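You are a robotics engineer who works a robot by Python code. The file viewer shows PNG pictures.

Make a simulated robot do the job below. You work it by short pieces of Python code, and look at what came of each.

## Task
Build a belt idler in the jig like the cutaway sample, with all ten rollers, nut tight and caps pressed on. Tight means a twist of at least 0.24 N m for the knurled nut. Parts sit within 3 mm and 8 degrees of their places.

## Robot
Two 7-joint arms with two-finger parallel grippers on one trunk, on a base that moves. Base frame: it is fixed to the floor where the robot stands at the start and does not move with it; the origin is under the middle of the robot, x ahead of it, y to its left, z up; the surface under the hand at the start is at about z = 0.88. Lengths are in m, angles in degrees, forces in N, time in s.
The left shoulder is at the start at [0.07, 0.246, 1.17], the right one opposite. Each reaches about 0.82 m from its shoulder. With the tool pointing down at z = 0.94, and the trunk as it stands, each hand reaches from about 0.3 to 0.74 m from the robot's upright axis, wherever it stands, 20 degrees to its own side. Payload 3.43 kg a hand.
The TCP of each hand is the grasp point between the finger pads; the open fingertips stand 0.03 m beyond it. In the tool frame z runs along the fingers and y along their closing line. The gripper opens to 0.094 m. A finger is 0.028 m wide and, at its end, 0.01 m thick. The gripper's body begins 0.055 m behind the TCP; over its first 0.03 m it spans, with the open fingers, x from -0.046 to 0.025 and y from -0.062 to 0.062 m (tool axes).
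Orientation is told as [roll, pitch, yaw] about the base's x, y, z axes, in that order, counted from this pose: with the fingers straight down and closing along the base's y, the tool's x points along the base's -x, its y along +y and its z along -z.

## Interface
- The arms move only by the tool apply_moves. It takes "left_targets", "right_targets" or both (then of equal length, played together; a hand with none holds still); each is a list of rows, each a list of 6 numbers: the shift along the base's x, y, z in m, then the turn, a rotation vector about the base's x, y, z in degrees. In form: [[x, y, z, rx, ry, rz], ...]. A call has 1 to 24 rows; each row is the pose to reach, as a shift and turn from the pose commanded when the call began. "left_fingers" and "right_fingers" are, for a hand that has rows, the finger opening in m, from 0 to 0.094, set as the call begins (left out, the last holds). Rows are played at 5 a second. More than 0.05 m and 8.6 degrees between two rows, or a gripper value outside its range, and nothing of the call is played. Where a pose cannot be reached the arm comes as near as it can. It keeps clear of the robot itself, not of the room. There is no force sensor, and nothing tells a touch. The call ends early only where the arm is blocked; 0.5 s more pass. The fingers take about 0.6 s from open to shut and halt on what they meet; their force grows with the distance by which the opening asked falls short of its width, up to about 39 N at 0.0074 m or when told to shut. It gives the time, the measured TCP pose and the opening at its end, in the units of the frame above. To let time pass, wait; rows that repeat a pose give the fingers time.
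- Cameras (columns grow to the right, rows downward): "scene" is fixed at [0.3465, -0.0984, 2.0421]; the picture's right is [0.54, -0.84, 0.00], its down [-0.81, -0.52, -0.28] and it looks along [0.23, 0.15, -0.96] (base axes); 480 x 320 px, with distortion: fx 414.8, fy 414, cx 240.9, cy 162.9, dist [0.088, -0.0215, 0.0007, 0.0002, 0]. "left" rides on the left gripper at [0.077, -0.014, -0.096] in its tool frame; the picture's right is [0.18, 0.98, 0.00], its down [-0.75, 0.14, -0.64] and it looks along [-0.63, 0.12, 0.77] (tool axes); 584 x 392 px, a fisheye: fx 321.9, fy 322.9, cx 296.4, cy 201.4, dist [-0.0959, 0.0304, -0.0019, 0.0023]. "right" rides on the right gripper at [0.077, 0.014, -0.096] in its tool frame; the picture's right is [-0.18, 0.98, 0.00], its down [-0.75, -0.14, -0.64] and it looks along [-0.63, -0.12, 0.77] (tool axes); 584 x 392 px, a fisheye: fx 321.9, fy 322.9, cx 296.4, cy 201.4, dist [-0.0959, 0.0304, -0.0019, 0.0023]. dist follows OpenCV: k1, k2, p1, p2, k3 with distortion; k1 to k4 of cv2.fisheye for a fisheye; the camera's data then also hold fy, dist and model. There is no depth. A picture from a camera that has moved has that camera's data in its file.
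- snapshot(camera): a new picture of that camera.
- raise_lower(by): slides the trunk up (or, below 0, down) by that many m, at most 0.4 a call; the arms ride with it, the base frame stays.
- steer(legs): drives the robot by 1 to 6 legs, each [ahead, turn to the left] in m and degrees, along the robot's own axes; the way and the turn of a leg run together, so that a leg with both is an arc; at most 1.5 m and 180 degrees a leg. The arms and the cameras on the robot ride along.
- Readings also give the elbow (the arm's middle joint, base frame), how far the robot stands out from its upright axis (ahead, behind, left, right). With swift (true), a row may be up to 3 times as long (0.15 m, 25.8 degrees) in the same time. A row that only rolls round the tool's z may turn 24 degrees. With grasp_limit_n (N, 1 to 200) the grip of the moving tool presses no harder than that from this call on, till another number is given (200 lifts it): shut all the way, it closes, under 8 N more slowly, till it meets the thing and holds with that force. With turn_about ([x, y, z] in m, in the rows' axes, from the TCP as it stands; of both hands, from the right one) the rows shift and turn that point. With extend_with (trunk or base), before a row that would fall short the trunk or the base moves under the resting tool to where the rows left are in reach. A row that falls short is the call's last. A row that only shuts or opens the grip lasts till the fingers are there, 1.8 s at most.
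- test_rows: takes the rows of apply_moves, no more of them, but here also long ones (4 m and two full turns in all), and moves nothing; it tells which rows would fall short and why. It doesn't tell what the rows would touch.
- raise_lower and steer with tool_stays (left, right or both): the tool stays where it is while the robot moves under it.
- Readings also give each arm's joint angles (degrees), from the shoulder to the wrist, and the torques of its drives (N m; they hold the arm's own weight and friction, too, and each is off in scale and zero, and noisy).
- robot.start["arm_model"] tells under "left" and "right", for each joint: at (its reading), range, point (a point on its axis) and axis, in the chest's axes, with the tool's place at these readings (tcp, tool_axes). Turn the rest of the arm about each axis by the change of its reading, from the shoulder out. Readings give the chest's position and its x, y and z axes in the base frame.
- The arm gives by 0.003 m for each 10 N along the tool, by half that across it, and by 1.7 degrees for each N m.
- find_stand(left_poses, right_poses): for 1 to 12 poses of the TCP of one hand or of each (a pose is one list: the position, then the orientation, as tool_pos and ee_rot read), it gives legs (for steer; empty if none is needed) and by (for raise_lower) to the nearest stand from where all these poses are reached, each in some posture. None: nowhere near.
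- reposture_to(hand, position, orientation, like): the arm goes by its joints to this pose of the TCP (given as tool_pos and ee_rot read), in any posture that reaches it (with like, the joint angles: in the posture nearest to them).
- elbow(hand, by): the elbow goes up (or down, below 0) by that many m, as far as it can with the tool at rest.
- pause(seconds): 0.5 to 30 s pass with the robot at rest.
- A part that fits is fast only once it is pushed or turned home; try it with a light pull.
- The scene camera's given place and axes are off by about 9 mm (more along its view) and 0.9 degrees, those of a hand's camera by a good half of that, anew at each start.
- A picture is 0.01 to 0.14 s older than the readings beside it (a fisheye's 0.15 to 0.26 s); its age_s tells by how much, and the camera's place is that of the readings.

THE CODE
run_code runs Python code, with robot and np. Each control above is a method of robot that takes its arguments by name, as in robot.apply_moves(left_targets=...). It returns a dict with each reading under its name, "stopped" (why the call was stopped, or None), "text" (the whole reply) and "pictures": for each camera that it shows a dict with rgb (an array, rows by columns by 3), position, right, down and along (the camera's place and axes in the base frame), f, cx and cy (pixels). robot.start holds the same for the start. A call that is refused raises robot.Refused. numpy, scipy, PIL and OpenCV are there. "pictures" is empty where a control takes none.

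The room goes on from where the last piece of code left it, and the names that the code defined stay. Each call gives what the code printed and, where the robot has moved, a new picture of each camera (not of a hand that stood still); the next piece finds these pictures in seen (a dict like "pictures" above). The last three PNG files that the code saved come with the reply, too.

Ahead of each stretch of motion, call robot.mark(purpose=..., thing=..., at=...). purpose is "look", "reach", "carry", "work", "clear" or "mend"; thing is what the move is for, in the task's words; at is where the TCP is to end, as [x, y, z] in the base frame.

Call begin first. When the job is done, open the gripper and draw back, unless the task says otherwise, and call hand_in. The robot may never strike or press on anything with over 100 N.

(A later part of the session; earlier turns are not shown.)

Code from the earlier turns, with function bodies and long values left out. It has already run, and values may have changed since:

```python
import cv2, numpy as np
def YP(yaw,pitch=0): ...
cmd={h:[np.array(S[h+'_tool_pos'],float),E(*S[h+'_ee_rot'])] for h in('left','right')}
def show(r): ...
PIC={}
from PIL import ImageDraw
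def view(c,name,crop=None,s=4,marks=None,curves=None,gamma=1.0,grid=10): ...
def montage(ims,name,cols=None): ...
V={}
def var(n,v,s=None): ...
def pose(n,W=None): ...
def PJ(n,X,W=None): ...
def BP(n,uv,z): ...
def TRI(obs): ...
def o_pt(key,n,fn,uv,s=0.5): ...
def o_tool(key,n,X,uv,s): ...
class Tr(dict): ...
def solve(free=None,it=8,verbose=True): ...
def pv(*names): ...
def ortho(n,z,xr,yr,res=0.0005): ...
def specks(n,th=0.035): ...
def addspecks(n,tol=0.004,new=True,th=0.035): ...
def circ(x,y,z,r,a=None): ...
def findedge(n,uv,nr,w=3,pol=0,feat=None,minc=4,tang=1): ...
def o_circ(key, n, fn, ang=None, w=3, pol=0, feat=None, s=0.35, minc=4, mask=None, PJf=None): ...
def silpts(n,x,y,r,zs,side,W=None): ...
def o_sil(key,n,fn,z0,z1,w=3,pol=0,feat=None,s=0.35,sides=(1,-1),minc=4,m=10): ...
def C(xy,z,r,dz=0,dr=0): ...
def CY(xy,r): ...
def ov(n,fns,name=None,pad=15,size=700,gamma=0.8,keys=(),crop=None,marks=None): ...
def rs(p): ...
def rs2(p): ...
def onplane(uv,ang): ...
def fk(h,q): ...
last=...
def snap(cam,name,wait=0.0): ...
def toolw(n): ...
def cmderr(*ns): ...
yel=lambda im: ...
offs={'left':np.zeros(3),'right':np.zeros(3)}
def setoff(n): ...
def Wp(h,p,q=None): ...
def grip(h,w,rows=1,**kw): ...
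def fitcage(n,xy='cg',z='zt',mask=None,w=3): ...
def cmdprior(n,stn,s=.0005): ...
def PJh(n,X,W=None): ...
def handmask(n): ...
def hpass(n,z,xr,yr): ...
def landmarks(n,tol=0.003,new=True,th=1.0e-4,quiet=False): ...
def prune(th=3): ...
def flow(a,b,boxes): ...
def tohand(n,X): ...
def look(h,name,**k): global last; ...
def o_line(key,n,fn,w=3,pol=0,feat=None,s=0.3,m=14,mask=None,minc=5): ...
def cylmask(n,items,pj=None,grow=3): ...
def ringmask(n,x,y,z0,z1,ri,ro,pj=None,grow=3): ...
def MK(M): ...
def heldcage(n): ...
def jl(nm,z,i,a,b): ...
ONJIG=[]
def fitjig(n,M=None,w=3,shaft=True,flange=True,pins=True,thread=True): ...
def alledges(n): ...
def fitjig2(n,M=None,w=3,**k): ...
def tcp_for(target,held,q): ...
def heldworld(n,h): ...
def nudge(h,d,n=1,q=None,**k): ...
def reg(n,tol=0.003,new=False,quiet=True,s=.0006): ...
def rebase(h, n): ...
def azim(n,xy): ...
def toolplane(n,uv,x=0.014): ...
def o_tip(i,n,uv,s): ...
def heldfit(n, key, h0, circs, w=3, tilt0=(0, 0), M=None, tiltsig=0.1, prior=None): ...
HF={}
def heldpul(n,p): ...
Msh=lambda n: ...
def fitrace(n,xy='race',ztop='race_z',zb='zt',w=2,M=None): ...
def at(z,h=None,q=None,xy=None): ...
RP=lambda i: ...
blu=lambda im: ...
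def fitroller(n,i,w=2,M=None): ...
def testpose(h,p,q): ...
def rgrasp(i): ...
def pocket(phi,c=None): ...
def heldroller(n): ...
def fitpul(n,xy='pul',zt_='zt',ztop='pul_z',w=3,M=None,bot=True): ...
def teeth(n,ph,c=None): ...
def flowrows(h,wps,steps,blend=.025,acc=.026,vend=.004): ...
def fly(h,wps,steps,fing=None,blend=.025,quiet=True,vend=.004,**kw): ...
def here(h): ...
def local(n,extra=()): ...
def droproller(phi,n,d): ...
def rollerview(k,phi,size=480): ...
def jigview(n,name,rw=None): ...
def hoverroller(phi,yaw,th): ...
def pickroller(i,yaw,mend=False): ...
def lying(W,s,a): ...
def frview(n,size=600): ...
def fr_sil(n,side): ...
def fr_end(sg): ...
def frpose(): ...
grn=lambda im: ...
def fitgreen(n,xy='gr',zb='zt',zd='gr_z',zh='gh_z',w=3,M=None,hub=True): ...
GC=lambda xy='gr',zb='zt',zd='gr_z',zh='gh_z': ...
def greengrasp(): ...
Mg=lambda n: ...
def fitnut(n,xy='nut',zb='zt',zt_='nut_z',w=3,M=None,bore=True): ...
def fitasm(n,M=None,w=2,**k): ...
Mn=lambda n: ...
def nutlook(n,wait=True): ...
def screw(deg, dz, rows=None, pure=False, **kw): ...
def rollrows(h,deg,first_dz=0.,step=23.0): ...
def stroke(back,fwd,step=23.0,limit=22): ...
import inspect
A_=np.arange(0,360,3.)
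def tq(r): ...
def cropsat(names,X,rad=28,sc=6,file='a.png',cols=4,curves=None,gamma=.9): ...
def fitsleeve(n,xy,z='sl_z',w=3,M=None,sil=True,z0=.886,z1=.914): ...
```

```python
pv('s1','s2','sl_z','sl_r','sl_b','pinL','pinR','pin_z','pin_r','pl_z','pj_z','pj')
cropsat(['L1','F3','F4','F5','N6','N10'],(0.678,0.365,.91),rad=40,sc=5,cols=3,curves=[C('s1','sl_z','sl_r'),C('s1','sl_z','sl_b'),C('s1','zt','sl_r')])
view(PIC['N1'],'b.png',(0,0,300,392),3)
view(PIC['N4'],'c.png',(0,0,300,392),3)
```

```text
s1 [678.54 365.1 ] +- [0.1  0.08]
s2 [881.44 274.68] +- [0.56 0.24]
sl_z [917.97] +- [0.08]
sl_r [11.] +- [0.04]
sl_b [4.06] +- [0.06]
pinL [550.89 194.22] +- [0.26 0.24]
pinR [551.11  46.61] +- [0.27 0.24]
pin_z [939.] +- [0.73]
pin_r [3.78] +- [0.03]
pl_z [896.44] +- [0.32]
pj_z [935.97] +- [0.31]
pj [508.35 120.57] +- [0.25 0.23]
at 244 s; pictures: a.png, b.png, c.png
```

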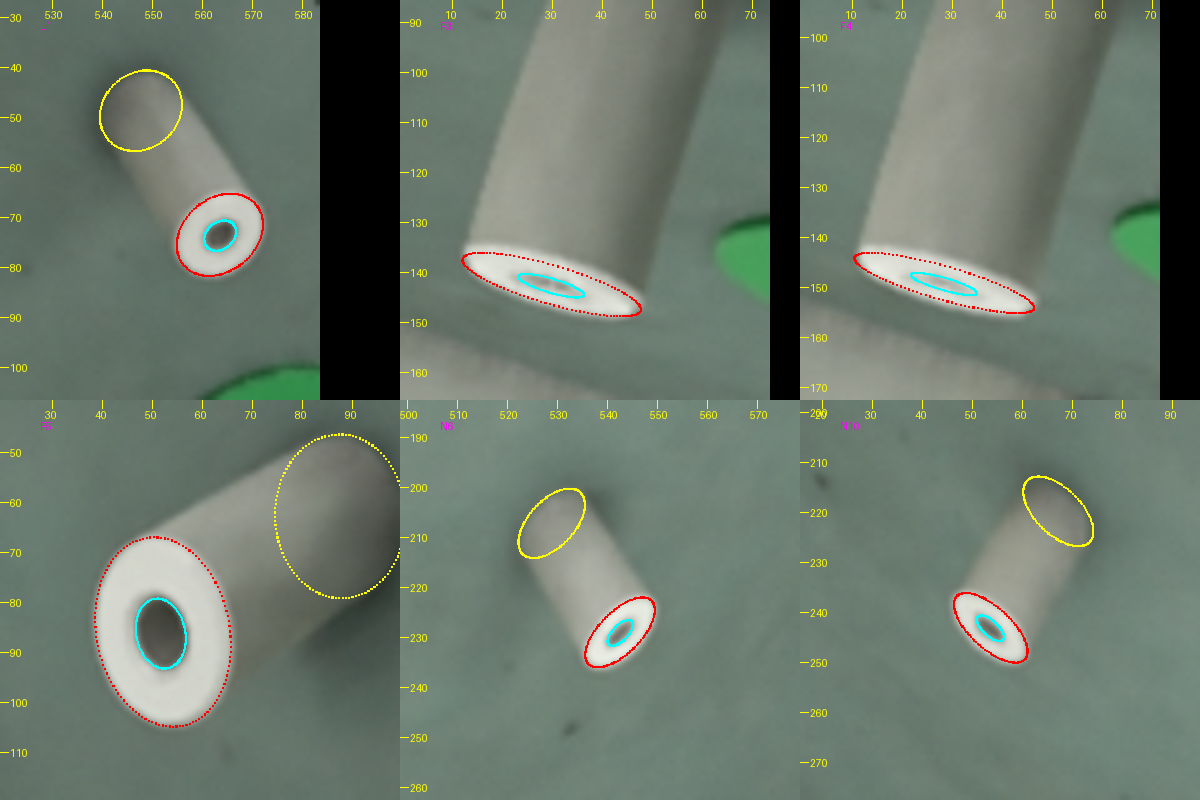

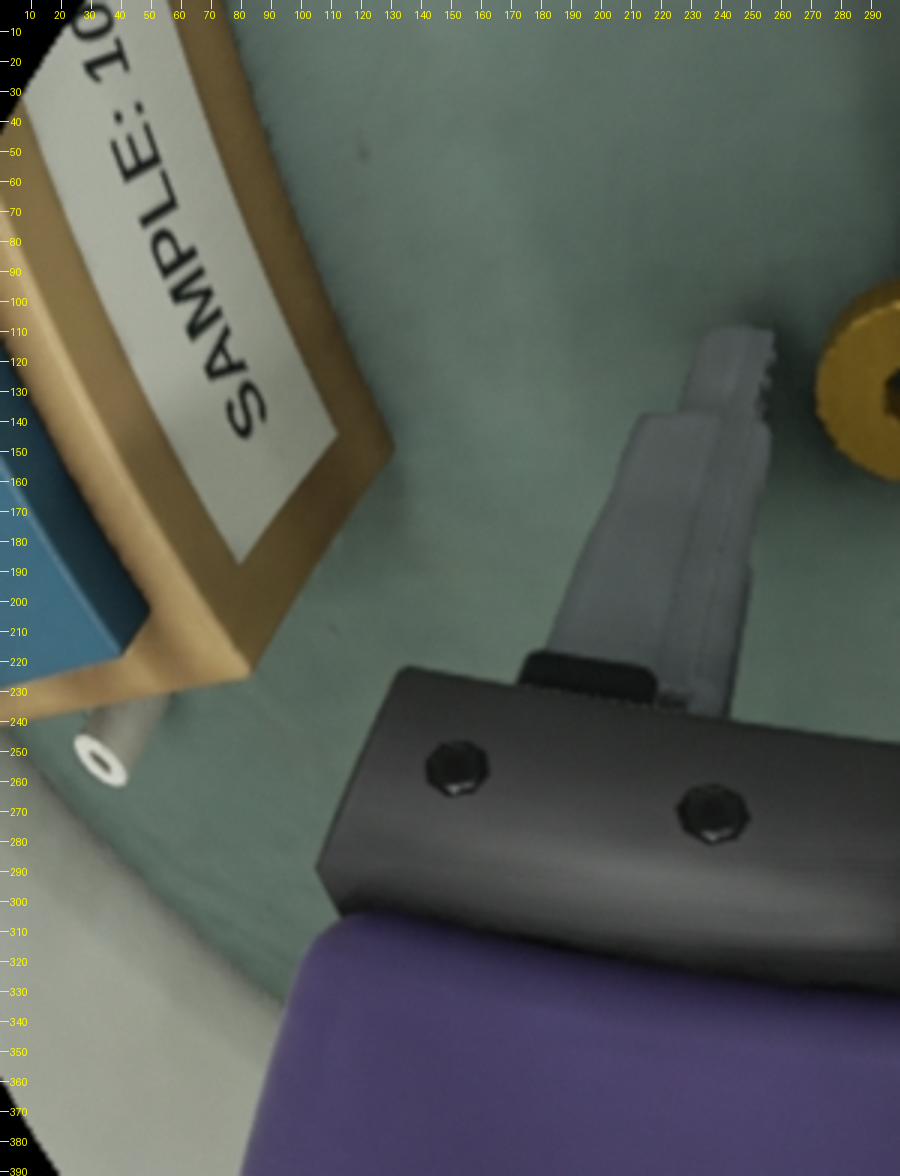

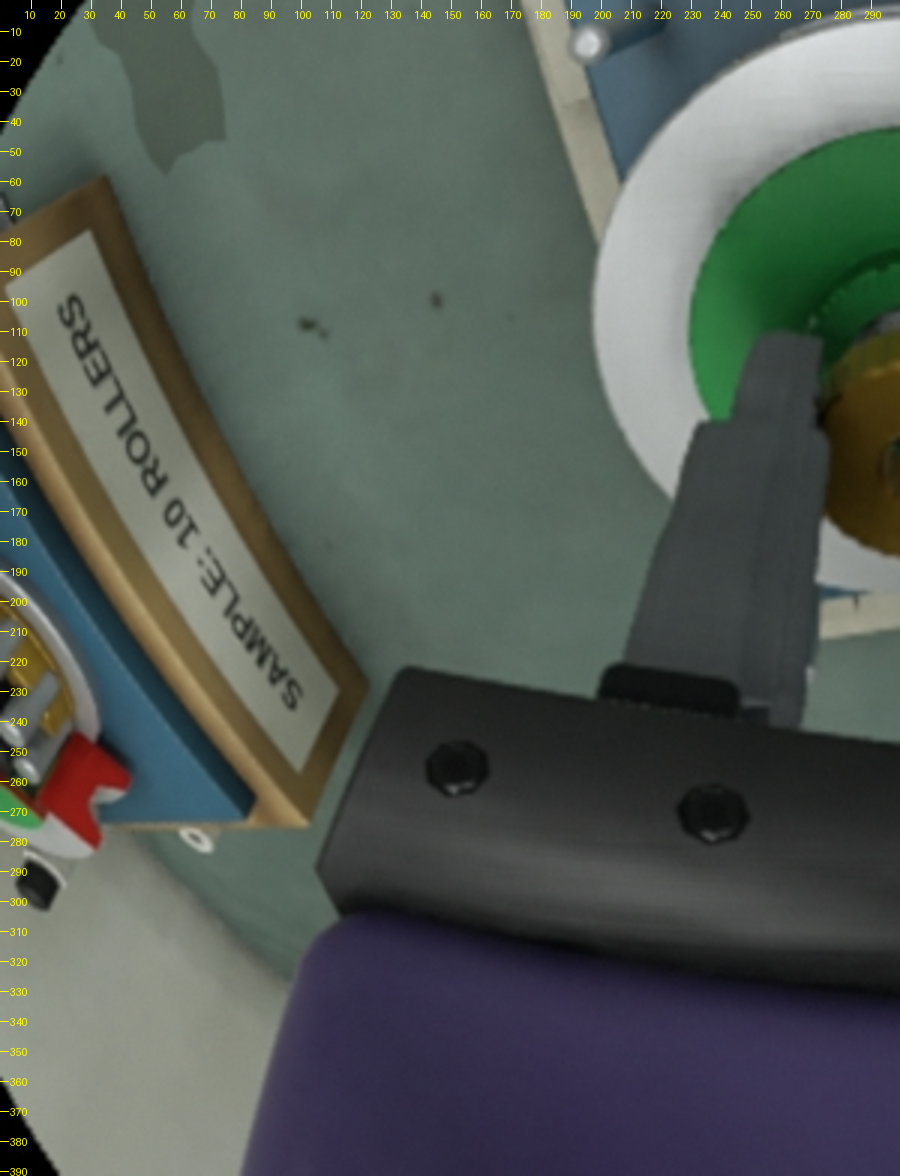

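```python
def best(X,cam=None,k=8,maxz=None):
    out=[]
    for n,p in PIC.items():
        if p['cam']=='scene' or (cam and p['cam']!=cam): continue
        try: uv=PJ(n,np.array([X,np.array(X)+[0,0,.01],np.array(X)+[.01,0,0],np.array(X)+[0,.01,0]]))
        except Exception: continue
        u,v=uv[0]
        if 8<u<576 and 8<v<384 and not handmask(n)[int(v),int(u)]:
            out.append((np.linalg.norm(uv[1:]-uv[0]),n,np.linalg.norm(uv[1]-uv[0])))
    return sorted(out,reverse=True)[:k]
bl=best((.5509,.1942,.94),k=30);print([(n,round(a,1),round(b,1)) for a,n,b in bl])
cropsat([n for a,n,b in sorted(bl,key=lambda t:-t[2])[:8]],(.5509,.1942,.936),rad=20,sc=8,cols=4)
bs=best((.865,.195,.98),k=12);print([(n,round(a,1),round(b,1)) for a,n,b in bs])
cropsat([n for a,n,b in bs[:8]],(.865,.195,.97),rad=40,sc=4,cols=4,file='b.png')
view(PIC['scene3'],'c.png',(205,40,325,150),9)
```

```text
[('N2', np.float64(43.3), np.float64(23.2)), ('N1', np.float64(36.8), np.float64(17.2)), ('K9d', np.float64(27.9), np.float64(12.9)), ('K9c', np.float64(27.9), np.float64(12.8)), ('F1', np.float64(26.8), np.float64(13.1)), ('R14', np.float64(25.9), np.float64(15.6)), ('R13', np.float64(25.9), np.float64(15.6)), ('K3d', np.float64(25.2), np.float64(13.1)), ('K8d', np.float64(25.2), np.float64(13.3)), ('K3c', np.float64(25.1), np.float64(13.0)), ('K9b', np.float64(25.0), np.float64(10.5)), ('K8c', np.float64(24.9), np.float64(13.2)), ('K7d', np.float64(24.1), np.float64(13.1)), ('K7c', np.float64(24.1), np.float64(13.0)), ('R12', np.float64(24.1), np.float64(13.7)), ('K2d', np.float64(23.8), np.float64(13.1)), ('K2c', np.float64(23.8), np.float64(13.0)), ('K3b', np.float64(23.1), np.float64(11.0)), ('K8b', np.float64(23.0), np.float64(11.2)), ('N11', np.float64(22.7), np.float64(11.7)), ('K7b',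 np.float64(22.4), np.float64(11.3)), ('N9', np.float64(22.3), np.float64(11.3)), ('N8', np.float64(22.1), np.float64(11.2)), ('N71', np.float64(22.0), np.float64(11.2)), ('N72', np.float64(22.0), np.float64(11.2)), ('K2b', np.float64(21.9), np.float64(11.1)), ('N70', np.float64(21.6), np.float64(10.8)), ('N6', np.float64(21.3), np.float64(10.4)), ('N5', np.float64(21.0), np.float64(10.2)), ('K2a', np.float64(19.9), np.float64(12.9))]
[('L1', np.float64(14.8), np.float64(9.5)), ('N4', np.float64(10.8), np.float64(7.3)), ('N3', np.float64(10.8), np.float64(7.2))]
at 244 s; pictures: a.png, b.png, c.png
```

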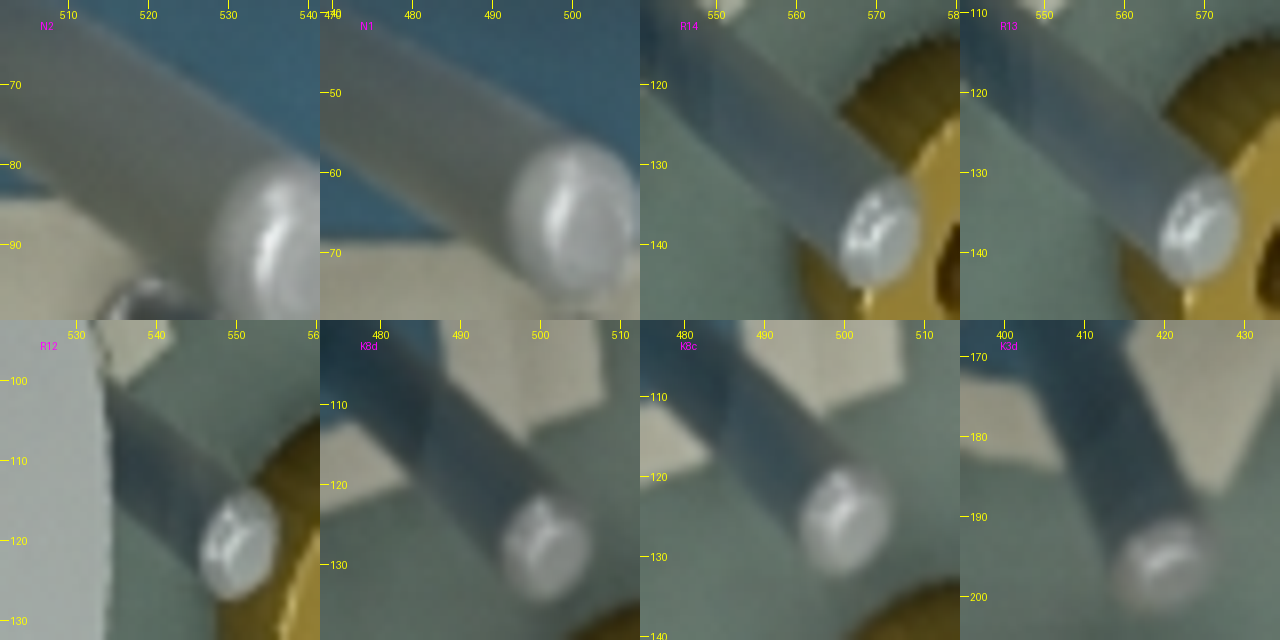

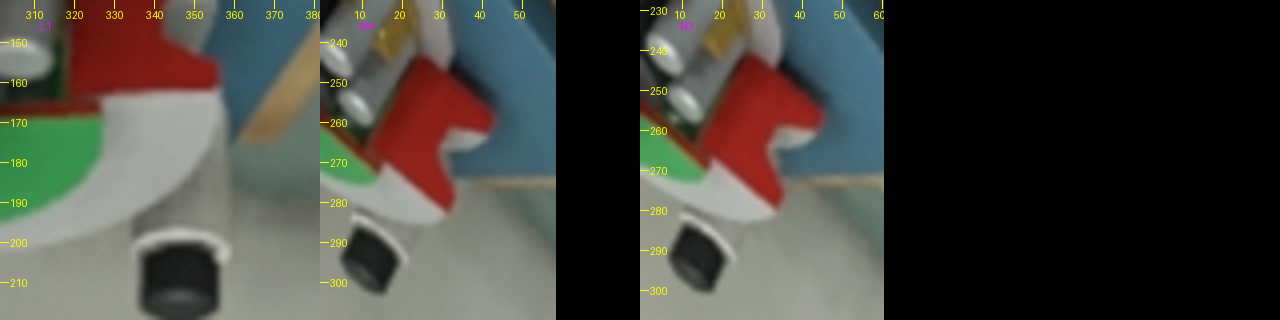

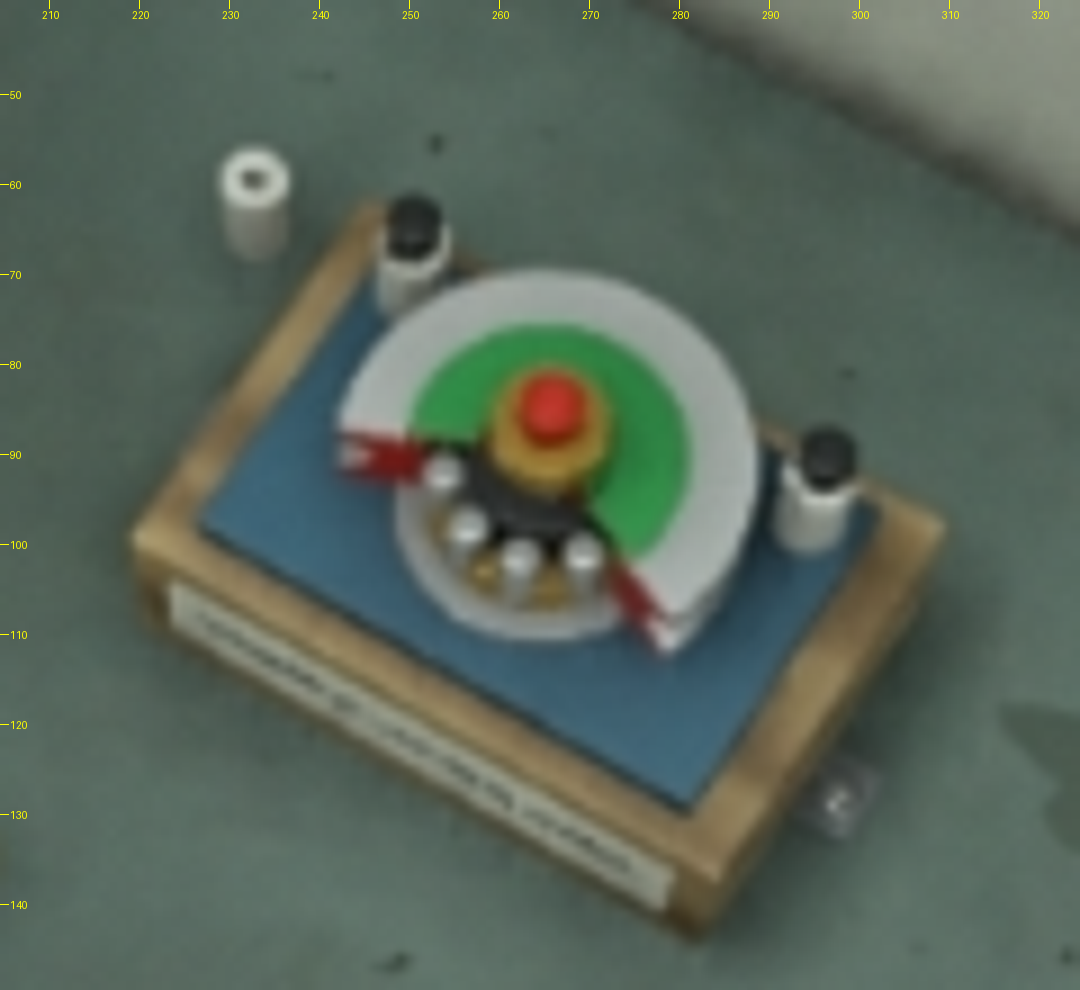

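```python
print('cap top',TRI([('L1',346.5,214.5),('N4',11.3,298),('scene3',250.2,64.3)]))
c1=TRI([('N4',102,275),('N1',83,224),('scene3',219.3,99.5)]);print('box corner',c1)
print('far corner',BP('scene3',(245,62),c1[0][2]))
print('pin top',TRI([('N1',502.3,67.3),('R14',571.3,138.3),('R12',551.3,121.5),('K8d',501.3,129.3),('K3d',420.3,198)]))
print(offs)
```

```text
cap top (array([0.85  , 0.1947, 1.0112]), array([0.2701, 0.2319, 0.0509]))
box corner (array([0.7365, 0.228 , 0.9508]), array([0.3585, 0.6435, 0.4745]))
far corner [0.8778 0.2289 0.9508]
pin top (array([0.551 , 0.1942, 0.945 ]), array([0.1836, 0.6379, 0.1644, 0.4803, 0.3438]))
{'left': array([0.002 , 0.0009, 0.001 ]), 'right': array([0.0025, 0.0005, 0.0008])}
at 244 s; pictures: none, as the robot has not moved
```

```python
HS=float(V['sl_z'][0]-V['zt'][0]);print('HS',HS)
var('pin_top',.945)
print(testpose('left',np.r_[V['s1'],.934],YP(35)))
print(testpose('left',np.r_[V['pinR'],.95],YP(-60)))
print(testpose('left',np.r_[V['pinR'],1.02],YP(-60)))
for yw,pt in [(-12,-28),(-12,-24),(-12,-20),(0,-24),(0,-20),(-20,-28)]:
    q=YP(yw,pt);tip=np.r_[V['s2'],.918-.013];p=tip-q.apply([0,0,-.03])
    print(yw,pt,p,testpose('left',p,q)[:260])
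for yw in(-120,-100):
    q=YP(yw,-25);tip=np.r_[V['pinL'],.9336-.013];p=tip-q.apply([0,0,-.03])
    print(yw,p,testpose('left',p,q)[:300])
```

```text
HS 0.03715684079378345
left hand would fall short: row 1 (row 1: joint 3, 6, 7 at its end (1 is at the shoulder); short by 0.189 m and 31.0 degrees; another posture of the arm reaches the last pose; with extend_with the robot looks for a place from which the rows are in reach)
left hand would fall short: row 1 (row 1: joint 6, 7 at its end (1 is at the shoulder); short by 0.065 m and 103.0 degrees; another posture of the arm reaches the last pose; with extend_with the robot looks for a place from which the rows are in reach)
left hand would fall short: row 1 (row 1: joint 6, 7 at its end (1 is at the shoulder); short by 0.065 m and 101.0 degrees; another posture of the arm reaches the last pose; with extend_with the robot looks for a place from which the rows are in reach)
-12 -28 [0.8677 0.2776 0.9315] left hand would fall short: row 1 (row 1: joint 6, 7 at its end (1 is at the shoulder); short by 0.303 m and 75.0 degrees; another posture of the arm reaches the last pose; with extend_with the robot looks for a place from which the rows are in reach)
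-12 -24 [0.8695 0.2772 0.9324] left hand would fall short: row 1 (row 1: joint 6, 7 at its end (1 is at the shoulder); short by 0.304 m and 75.0 degrees; another posture of the arm reaches the last pose; with extend_with the robot looks for a place from which the rows are in reach)
-12 -20 [0.8714 0.2768 0.9332] left hand would fall short: row 1 (row 1: joint 6, 7 at its end (1 is at the shoulder); short by 0.306 m and 74.0 degrees; no clear posture reaches the last pose from here; it does with the base 0.1 m ahead and 0.0 to the left; it does with the tool turned by 
0 -24 [0.8692 0.2747 0.9324] left hand would fall short: row 1 (row 1: joint 6, 7 at its end (1 is at the shoulder); short by 0.295 m and 64.0 degrees; another posture of the arm reaches the last pose; with extend_with the robot looks for a place from which the rows are in reach)
0 -20 [0.8712 0.2747 0.9332] left hand would fall short: row 1 (row 1: joint 6, 7 at its end (1 is at the shoulder); short by 0.297 m and 64.0 degrees; the last pose is in reach with the trunk moved by -0.05 m; with extend_with the robot looks for a place from which the rows are in reach)
-20 -28 [0.8682 0.2795 0.9315] left hand would fall short: row 1 (row 1: joint 6, 7 at its end (1 is at the shoulder); short by 0.309 m and 83.0 degrees; another posture of the arm reaches the last pose; with extend_with the robot looks for a place from which the rows are in reach)
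-120 [0.5572 0.2052 0.9478] every row is in reach
-100 [0.5531 0.2067 0.9478] every row is in reach
at 244 s; pictures: scene
```

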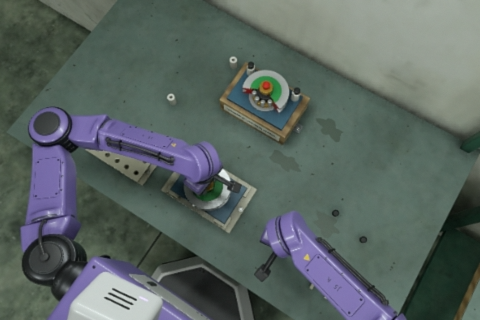

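```python
st=V['st'];s1=V['s1'];s2=V['s2'];pR=V['pinR'];pL=V['pinL']
def tpath(h,wps):
    p0,q0=cmd[h];rows=[];acc=np.zeros(3);qp_=q0
    for p,q in wps:
        rows.append(list(map(float,np.r_[np.array(p)-offs[h]-p0,(q*q0.inv()).as_rotvec(degrees=True)])))
    r=robot.test_rows(**{h+'_targets':rows});print(r['text'][:500])
q2=YP(-12,-25);g2=np.r_[s2,.905]-q2.apply([0,0,-.03])
q3=YP(-120,-25);g3=np.r_[pL,.9206]-q3.apply([0,0,-.03])
tpath('left',[(np.r_[st,1.025],YP(95)),(np.r_[s1,1.0],YP(185)),(np.r_[s1,.934],YP(190)),(np.r_[s1,1.03],YP(205)),(np.r_[pR,1.03],YP(295)),(np.r_[pR,.95],YP(300)),(np.r_[pR,1.03],YP(300)),((.72,.27,1.05),YP(340,-15)),(g2+[0,0,.07],q2),(g2,q2),(g2+[0,0,.1],q2),((.68,.28,1.05),YP(300,-25)),(g3+[0,0,.07],q3),(g3,q3)])
```

```text
left hand would fall short: row 5, 6, 7, 8, 9, 10, 11, 12, 13 (row 5: joint 6, 7 at its end (1 is at the shoulder); short by 0.159 m and 127.0 degrees; another posture of the arm reaches the last pose; with extend_with the robot looks for a place from which the rows are in reach)
at 244 s; pictures: scene
```

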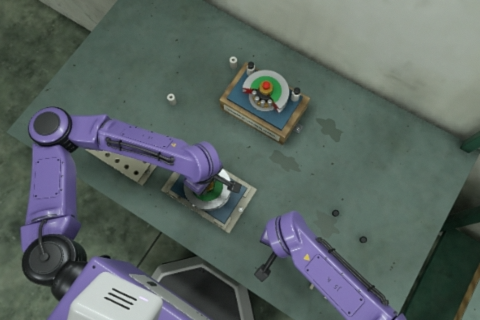

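```python
robot.mark(purpose='clear',thing='knurled nut',at=[float(st[0]),float(st[1]),1.02])
r=grip('left',0.05,quiet=True)
print(r['left_finger_gap'],r['left_joint torques'],r['left_ee_rot'])
snap('left','N15');reg('N15')
robot.mark(purpose='reach',thing='sleeve',at=[float(s1[0]),float(s1[1]),.934])
fly('left',[(np.r_[st,1.03],YP(92)),(np.r_[s1,1.02],YP(185)),(np.r_[s1,.965],YP(190)),(np.r_[s1,.934],YP(190))],[.025,.05,.035,.016],fing=.05,blend=.02)
look('left','S1')
for w in(5,3,2):
    fitsleeve('S1','s1',w=w);local('S1')
cmderr('S1');show(last)
ov('S1',[C('s1','sl_z','sl_r'),C('s1','sl_z','sl_b'),C('s1','zt','sl_r')],'a.png',pad=50,keys=('s1',))
```

```text
0.0499 [13.97, 0.17, 7.33, 0.31, 0.29, 0.2, 0.23] [0.0, 0.1, 84.0]
S1 true-cmd [1.31 1.05 1.36] [-0.1  -0.09 -0.12] +- [0.09 0.07 0.14] true-read [ 0.78 -0.18  1.13] [0.12 0.04 0.02]
left [0.6775 0.3642 0.9325] [0.2, 0.2, -170.1] gap 0.0499 err [ 0.9571 -0.0032 -0.5   ] J [87.1, 57.3, 86.6, 81.3, -59.4, -100.9, -114.9]
right [ 0.4689 -0.1266  1.0404] [0.0, -0.2, 8.0] gap 0.0602 err [ 1.3689 -1.067   1.208 ] J [133.2, 44.6, 59.7, 130.4, 88.9, 87.8, -139.6]
t 249.0 stopped None chest [0.1113, 0.0004, 1.1687]
at 249 s; pictures: scene, left, a.png
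```

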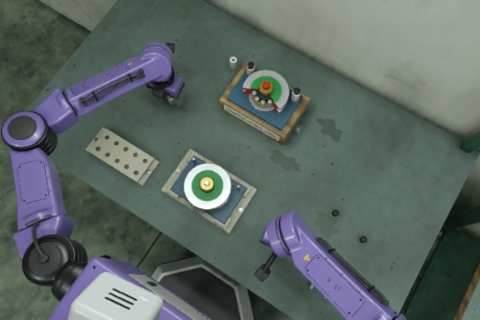

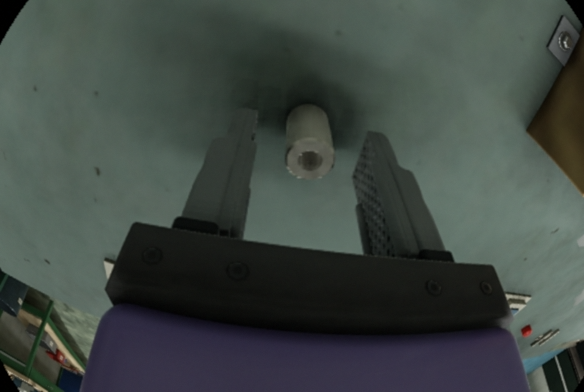

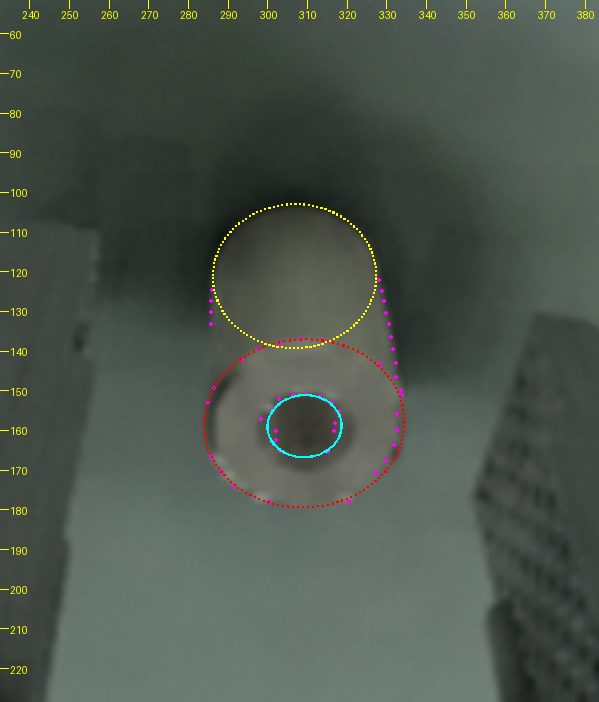

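```python
r=grip('left',0.0,quiet=True,grasp_limit_n=25);print(r['left_finger_gap'])
snap('left','S2');reg('S2')
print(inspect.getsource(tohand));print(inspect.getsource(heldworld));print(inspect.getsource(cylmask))
hs=tohand('S1',np.r_[V['s1'],V['zt']]);print(hs)
view(PIC['S2'],'a.png',(260,85,360,195),9,gamma=.7,curves=[PJh('S2',circ(0,0,hs[2]+dz,r_,A_)) for dz,r_ in[(0,.011),(HS,.011),(HS,.0041),(HS,.0055)]])
```

```text
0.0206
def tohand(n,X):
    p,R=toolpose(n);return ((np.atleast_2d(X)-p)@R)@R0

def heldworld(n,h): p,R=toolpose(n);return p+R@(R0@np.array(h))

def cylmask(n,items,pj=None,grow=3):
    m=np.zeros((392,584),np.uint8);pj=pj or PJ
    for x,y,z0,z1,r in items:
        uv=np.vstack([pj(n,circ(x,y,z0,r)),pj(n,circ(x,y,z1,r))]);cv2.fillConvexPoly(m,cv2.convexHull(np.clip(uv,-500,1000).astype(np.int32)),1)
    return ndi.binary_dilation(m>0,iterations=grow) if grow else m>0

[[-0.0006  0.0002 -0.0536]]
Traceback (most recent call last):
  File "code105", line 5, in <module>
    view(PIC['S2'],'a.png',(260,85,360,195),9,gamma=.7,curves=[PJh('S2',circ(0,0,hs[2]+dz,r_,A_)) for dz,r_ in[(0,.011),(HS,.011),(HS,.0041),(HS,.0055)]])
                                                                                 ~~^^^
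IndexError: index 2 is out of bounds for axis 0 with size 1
at 251 s; pictures: scene, left
```

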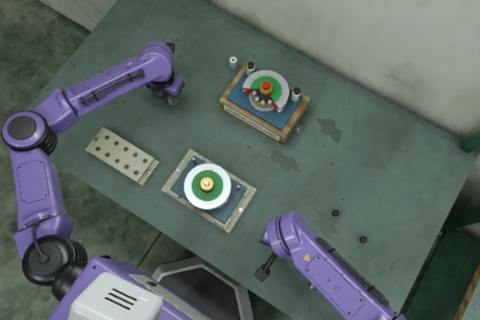

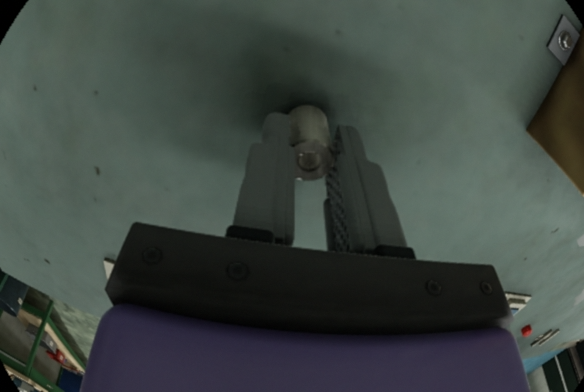

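```python
hs=hs[0];hs[1]=0
ims=[view(PIC[n],None,(270,90,350,190),7,gamma=.6,curves=[PJh(n,circ(hs[0],hs[1],hs[2]+dz,r_,A_[::3])) for dz,r_ in[(0,.011),(HS,.011),(HS,.0041),(HS,.0055)]]) for n in('S1','S2')]
montage(ims,'a.png')
def tpath(h,wps):
    # wps: (pos, yaw(unwrapped), pitch); dense enough rows with rotvec kept continuous
    p0,q0=cmd[h];rows=[];prev=np.zeros(3)
    for p,q in wps:
        v=(q*q0.inv()).as_rotvec(degrees=True);a=np.linalg.norm(v)
        if a>1e-6:
            v2=v*(a-360)/a
            if np.linalg.norm(v2-prev)<np.linalg.norm(v-prev): v=v2
        prev=v;rows.append(list(map(float,np.r_[np.array(p)-offs[h]-p0,v])))
    r=robot.test_rows(**{h+'_targets':rows});print(r['text'][:500])
tpath('left',[(np.r_[s1,1.03],YP(205)),(np.r_[pR,1.03],YP(295)),(np.r_[pR,.95],YP(300)),(np.r_[pR,1.03],YP(300)),((.72,.27,1.05),YP(340,-15)),(g2+[0,0,.07],q2),(g2,q2),(g2+[0,0,.1],q2),((.68,.28,1.05),YP(300,-25)),(g3+[0,0,.07],q3),(g3,q3)])
```

```text
every row is in reach
at 251 s; pictures: scene, a.png
```

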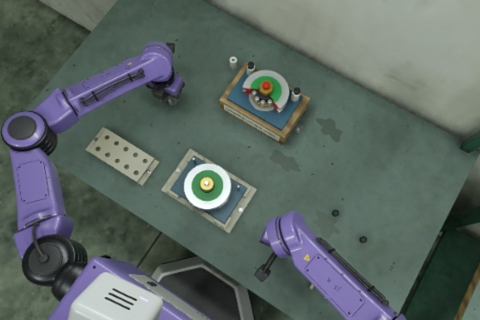

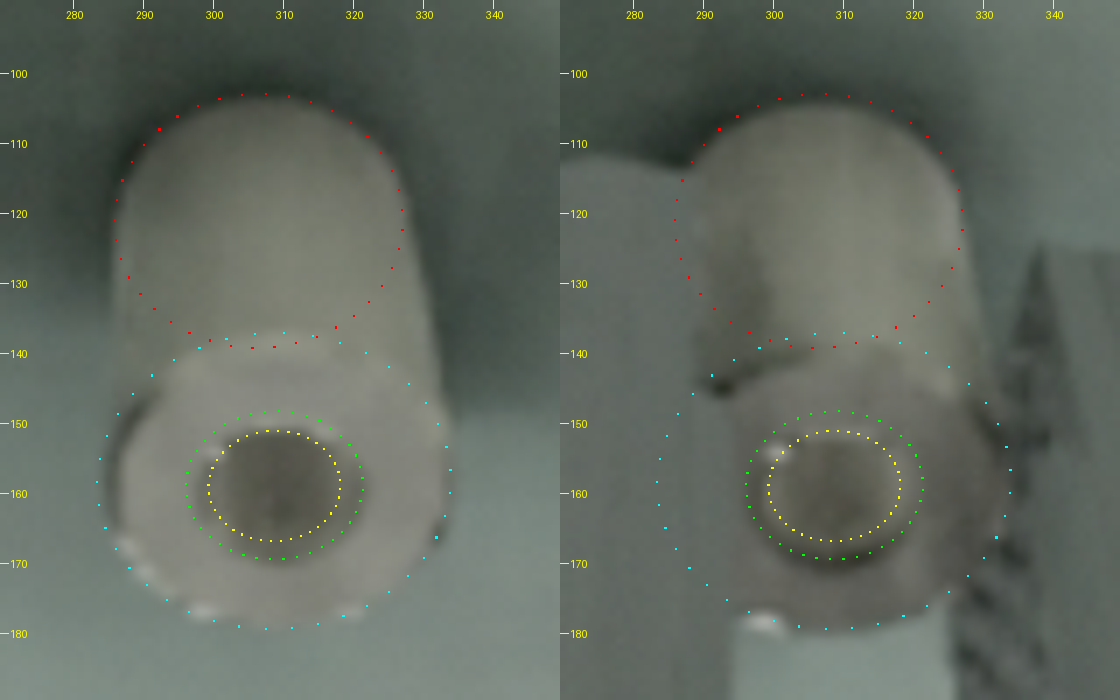

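```python
hs=np.array([0.0,0.0,-.0536]);qR=YP(300);offs['left']=np.array([.0014,.0008,.0012])
robot.mark(purpose='carry',thing='sleeve',at=[float(pR[0]),float(pR[1]),.950])
fly('left',[(np.r_[s1,1.01],YP(195)),(at(.975,hs,qR,pR),YP(297)),(at(.9495,hs,qR,pR),qR)],[.03,.05,.014],blend=.02)
look('left','S3');look('right','RS3') if False else None
snap('right','RS3');reg('RS3')
Msl=lambda n,h=None:cylmask(n,[(hs[0],hs[1],hs[2],hs[2]+HS,.011)],PJh)
print(ONJIG)
show(last)
view(PIC['S3'],'a.png',(190,0,430,240),4,gamma=.7)
cropsat(['RS3'],(pR[0],pR[1],.95),rad=50,sc=8,file='b.png',cols=1)
```

```text
[(np.float64(0.5089560757992195), np.float64(0.12031366381875576), 0.903, 0.9355, 0.0655)]
left [0.5508 0.0454 1.0013] [0.3, 0.1, -60.4] gap 0.0206 err [ 1.0853 -0.4097 -0.6   ] J [114.5, 26.0, 67.8, 106.8, -45.8, -88.3, 39.4]
right [ 0.4688 -0.1269  1.0403] [0.0, -0.2, 8.0] gap 0.0602 err [ 1.2689 -1.367   1.108 ] J [133.0, 44.5, 59.4, 130.5, 88.7, 87.2, -139.3]
t 255.2 stopped None chest [0.1106, -0.0013, 1.1722]
at 255 s; pictures: scene, left, a.png, b.png
```

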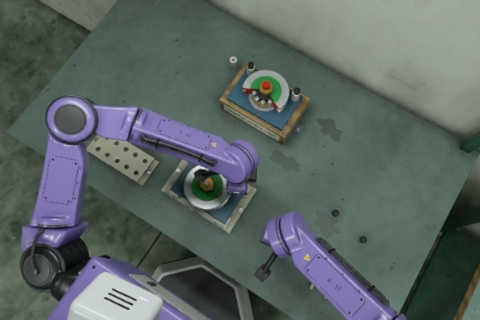

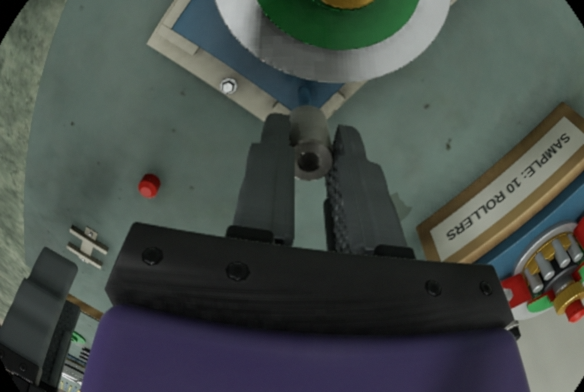

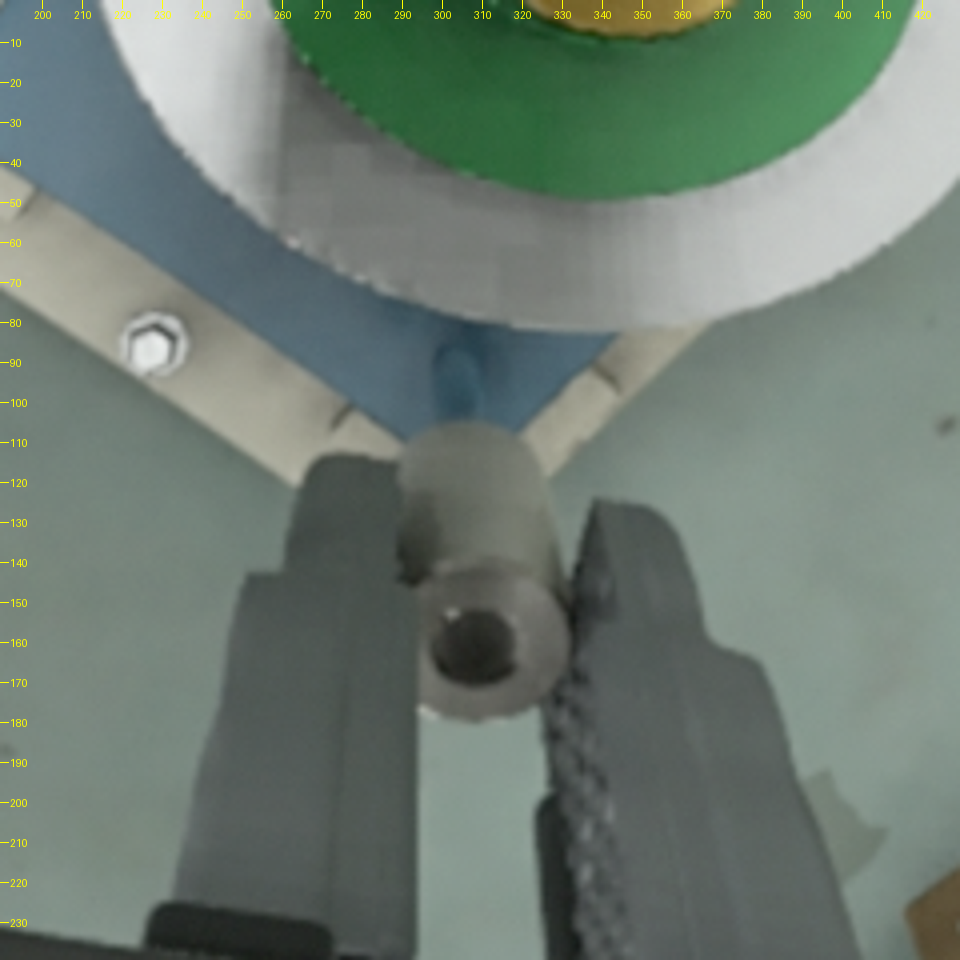

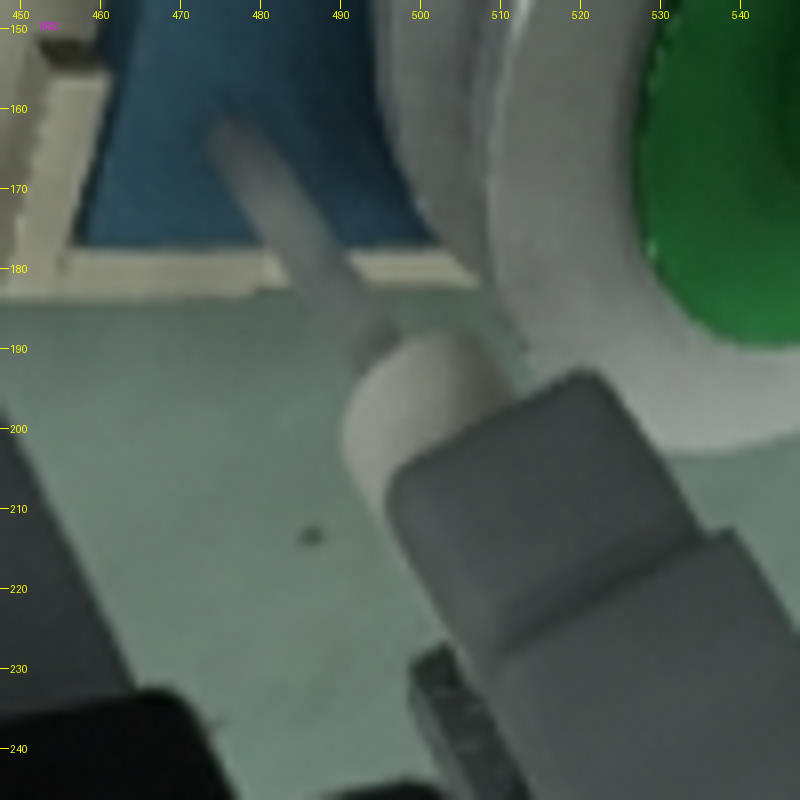

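```python
for w in(4,2,2): fitasm('S3',Msl('S3'),w);local('S3')
cmderr('S3')
def fitheldsleeve(n,h0,tilt0=(0,0)):
    fm=handmask(n)
    p=heldfit(n,'sleeve',h0,[(.0003,.0108,180+np.arange(-55,70,6),-1,.4),(HS,.0106,np.arange(-35,60,8),1,.6),(HS,.0053,np.arange(-90,91,12),1,.5)],w=3,tilt0=tilt0,M=fm,tiltsig=.01,prior=lambda p:np.array([(p[2]-h0[2])/.0003]))
    return p
p=fitheldsleeve('S3',hs)
sw=heldworld('S3',p[:3]);print('sleeve bottom - pin top',(sw-np.r_[pR,.945])*1000)
im1=view(PIC['S3'],None,(270,75,350,190),7,gamma=.6,curves=[c_[::3] for c_ in HF['S3'][0]]+[PJ('S3',circ(*pR,z,.0038,A_[::4])) for z in(.8964,.915)],marks=HF['S3'][1])
M=np.zeros((392,584),bool);M[185:,470:]=True
for w in(4,2,2): fitasm('RS3',M,w);local('RS3')
cmderr('RS3')
im2=view(PIC['RS3'],None,(465,150,525,220),11,gamma=.7,curves=[PJ('RS3',circ(sw[0],sw[1],sw[2],.0108,A_[::3]))]+[PJ('RS3',circ(*pR,z,.0038,A_[::4])) for z in(.8964,.92,.9435)])
montage([im1,im2],'a.png')
```

```text
S3 true-cmd [0.98 1.17 0.61] [ 0.15 -0.19 -0.36] +- [0.12 0.13 0.14] true-read [0.39 1.07 0.61] [-0.03  0.02 -0.01]
sleeve held [  0.08  -0.01 -53.67] tilt [-0.22  0.75] +- [0.15 0.23 0.31] [0.41 0.32] rms 1.39 38
sleeve bottom - pin top [-0.21    0.4376  3.8341]
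RS3 true-cmd [2.24 0.38 1.46] [-0.06 -0.18  0.02] +- [0.14 0.16 0.13] true-read [-0.33 -0.24  0.71] [-0.04 -0.   -0.03]
at 255 s; pictures: a.png
```

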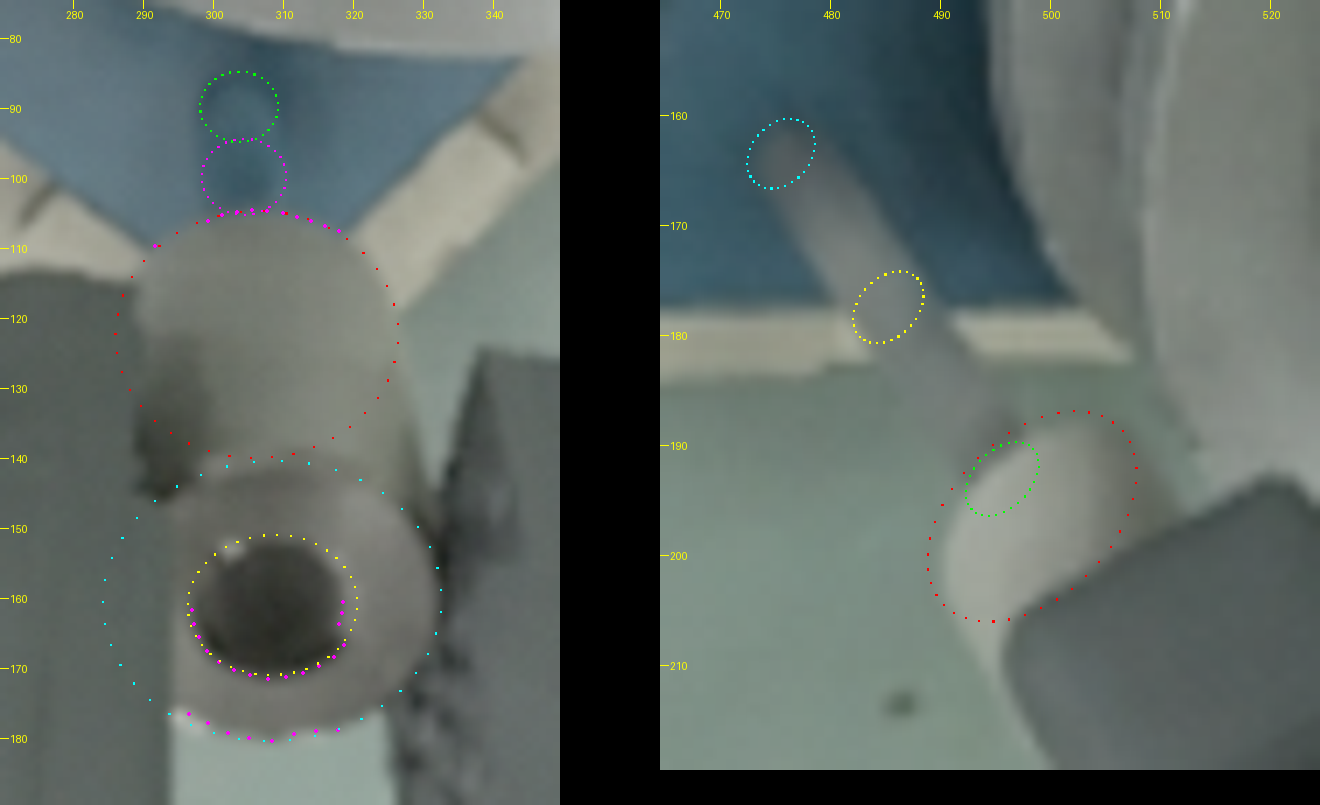

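```python
offs['left']=np.array([.0011,.0013,.0008])
fly('left',[(at(.941,hs,qR,pR),qR),(at(.8970,hs,qR,pR),qR)],[.005,.011],blend=.003)
look('left','S4');snap('right','RS4');reg('RS4')
for w in(4,2,2): fitasm('S4',Msl('S4'),w);local('S4')
cmderr('S4');show(last);print(heldworld('S4',hs),last['left_joint torques'])
im1=view(PIC['S4'],None,(260,75,360,190),6,gamma=.6,curves=[PJh('S4',circ(hs[0],hs[1],hs[2]+dz,r_,A_[::3])) for dz,r_ in[(0,.011),(HS,.011),(HS,.0053)]])
im2=view(PIC['RS4'],None,(450,135,530,225),8,gamma=.7,curves=[PJ('RS3',circ(*pR,.8964,.0108,A_[::3]))])
montage([im1,im2],'a.png')
```

```text
S4 true-cmd [1.35 0.61 0.59] [ 0.21 -0.18 -0.39] +- [0.09 0.09 0.1 ] true-read [-0.15 -0.8  -0.99] [-0.07  0.02  0.03]
left [0.5517 0.0451 0.9485] [0.2, 0.1, -60.4] gap 0.0206 err [ 1.6853 -0.2097 -1.3   ] J [109.1, 24.8, 65.1, 106.3, -53.6, -82.9, 39.0]
right [ 0.4687 -0.1268  1.0403] [0.0, -0.2, 8.0] gap 0.0602 err [ 1.1689 -1.267   1.108 ] J [133.1, 44.5, 59.5, 130.5, 88.8, 87.4, -139.4]
t 257.4 stopped None chest [0.111, 0.0003, 1.1708]
[0.5515 0.0461 0.8968] [16.71, 0.82, 7.34, -1.72, 0.27, 0.25, 0.17]
at 257 s; pictures: scene, left, a.png
```

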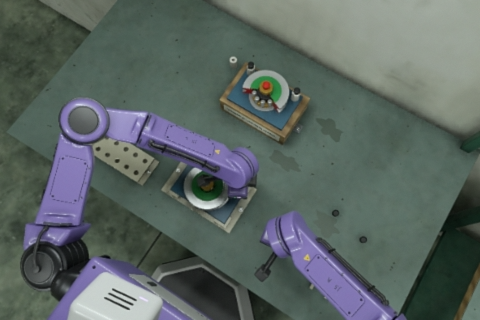

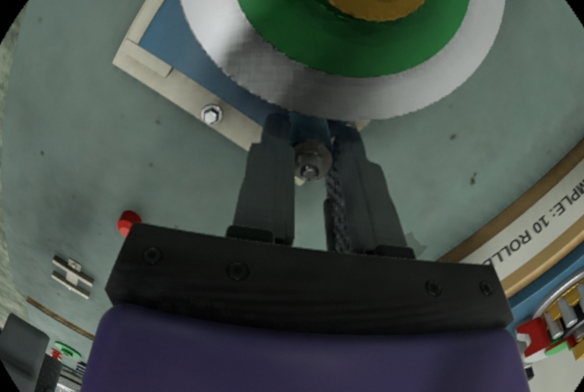

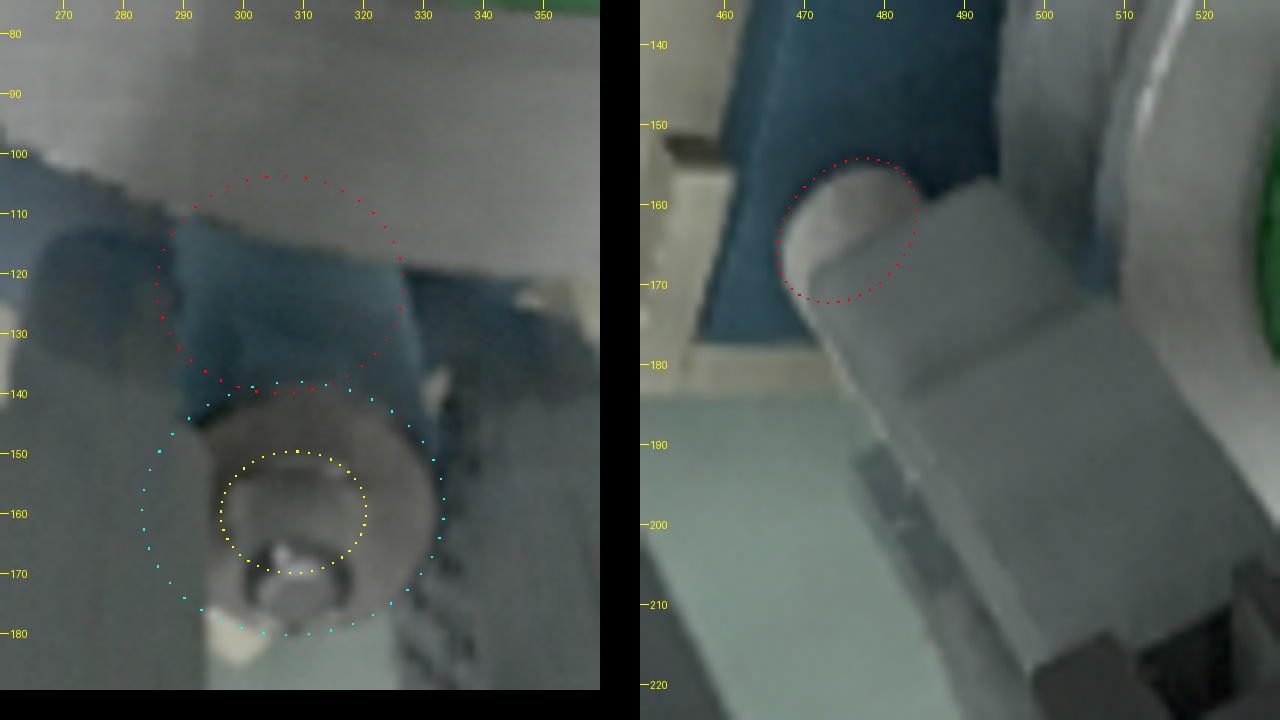

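```python
robot.mark(purpose='clear',thing='sleeve',at=[float(pR[0]),float(pR[1]),1.02])
r=grip('left',0.04,quiet=True)
q2=YP(-12,-25);g2=np.r_[V['s2'],.905]-q2.apply([0,0,-.03])
robot.mark(purpose='reach',thing='sleeve',at=[float(v) for v in g2])
fly('left',[(np.r_[pR,1.03],YP(302)),((.70,.30,1.04),YP(340,-14)),(g2+[-.005,.002,.075],q2),(g2+[0,0,.035],q2)],[.025,.05,.045,.02],blend=.03)
look('left','S5');snap('right','RS5');reg('RS5')
show(last)
for w in(6,3,2):
    fitsleeve('S5','s2',w=w);local('S5',['s2'])
cmderr('S5');pv('s2')
ov('S5',[C('s2','sl_z','sl_r'),C('s2','sl_z','sl_b'),C('s2','zt','sl_r')],'a.png',pad=50,keys=('s2',))
cropsat(['RS5'],(pR[0],pR[1],.92),rad=40,sc=8,file='b.png',cols=1,curves=[(*pR,.8964,.0108),(*pR,.8964+HS,.0108)])
```

```text
left [0.8705 0.277  0.9663] [0.2, -24.9, -12.1] gap 0.0397 err [ 2.5608  0.9822 -0.0892] J [94.1, 21.6, 67.9, 34.5, -52.0, -66.7, 16.7]
right [ 0.4689 -0.1268  1.0403] [0.0, -0.1, 8.0] gap 0.0602 err [ 1.3689 -1.267   1.108 ] J [133.4, 44.6, 59.6, 130.4, 89.0, 87.7, -139.7]
t 262.3 stopped None chest [0.1104, 0.0, 1.1691]
S5 true-cmd [1.33 1.34 0.16] [ 0.19  0.2  -0.02] +- [0.34 0.15 0.3 ] true-read [0.66 0.46 0.41] [-0.07  0.06  0.08]
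s2 [881.31 274.75] +- [0.15 0.1 ]
at 262 s; pictures: scene, left, a.png, b.png
```

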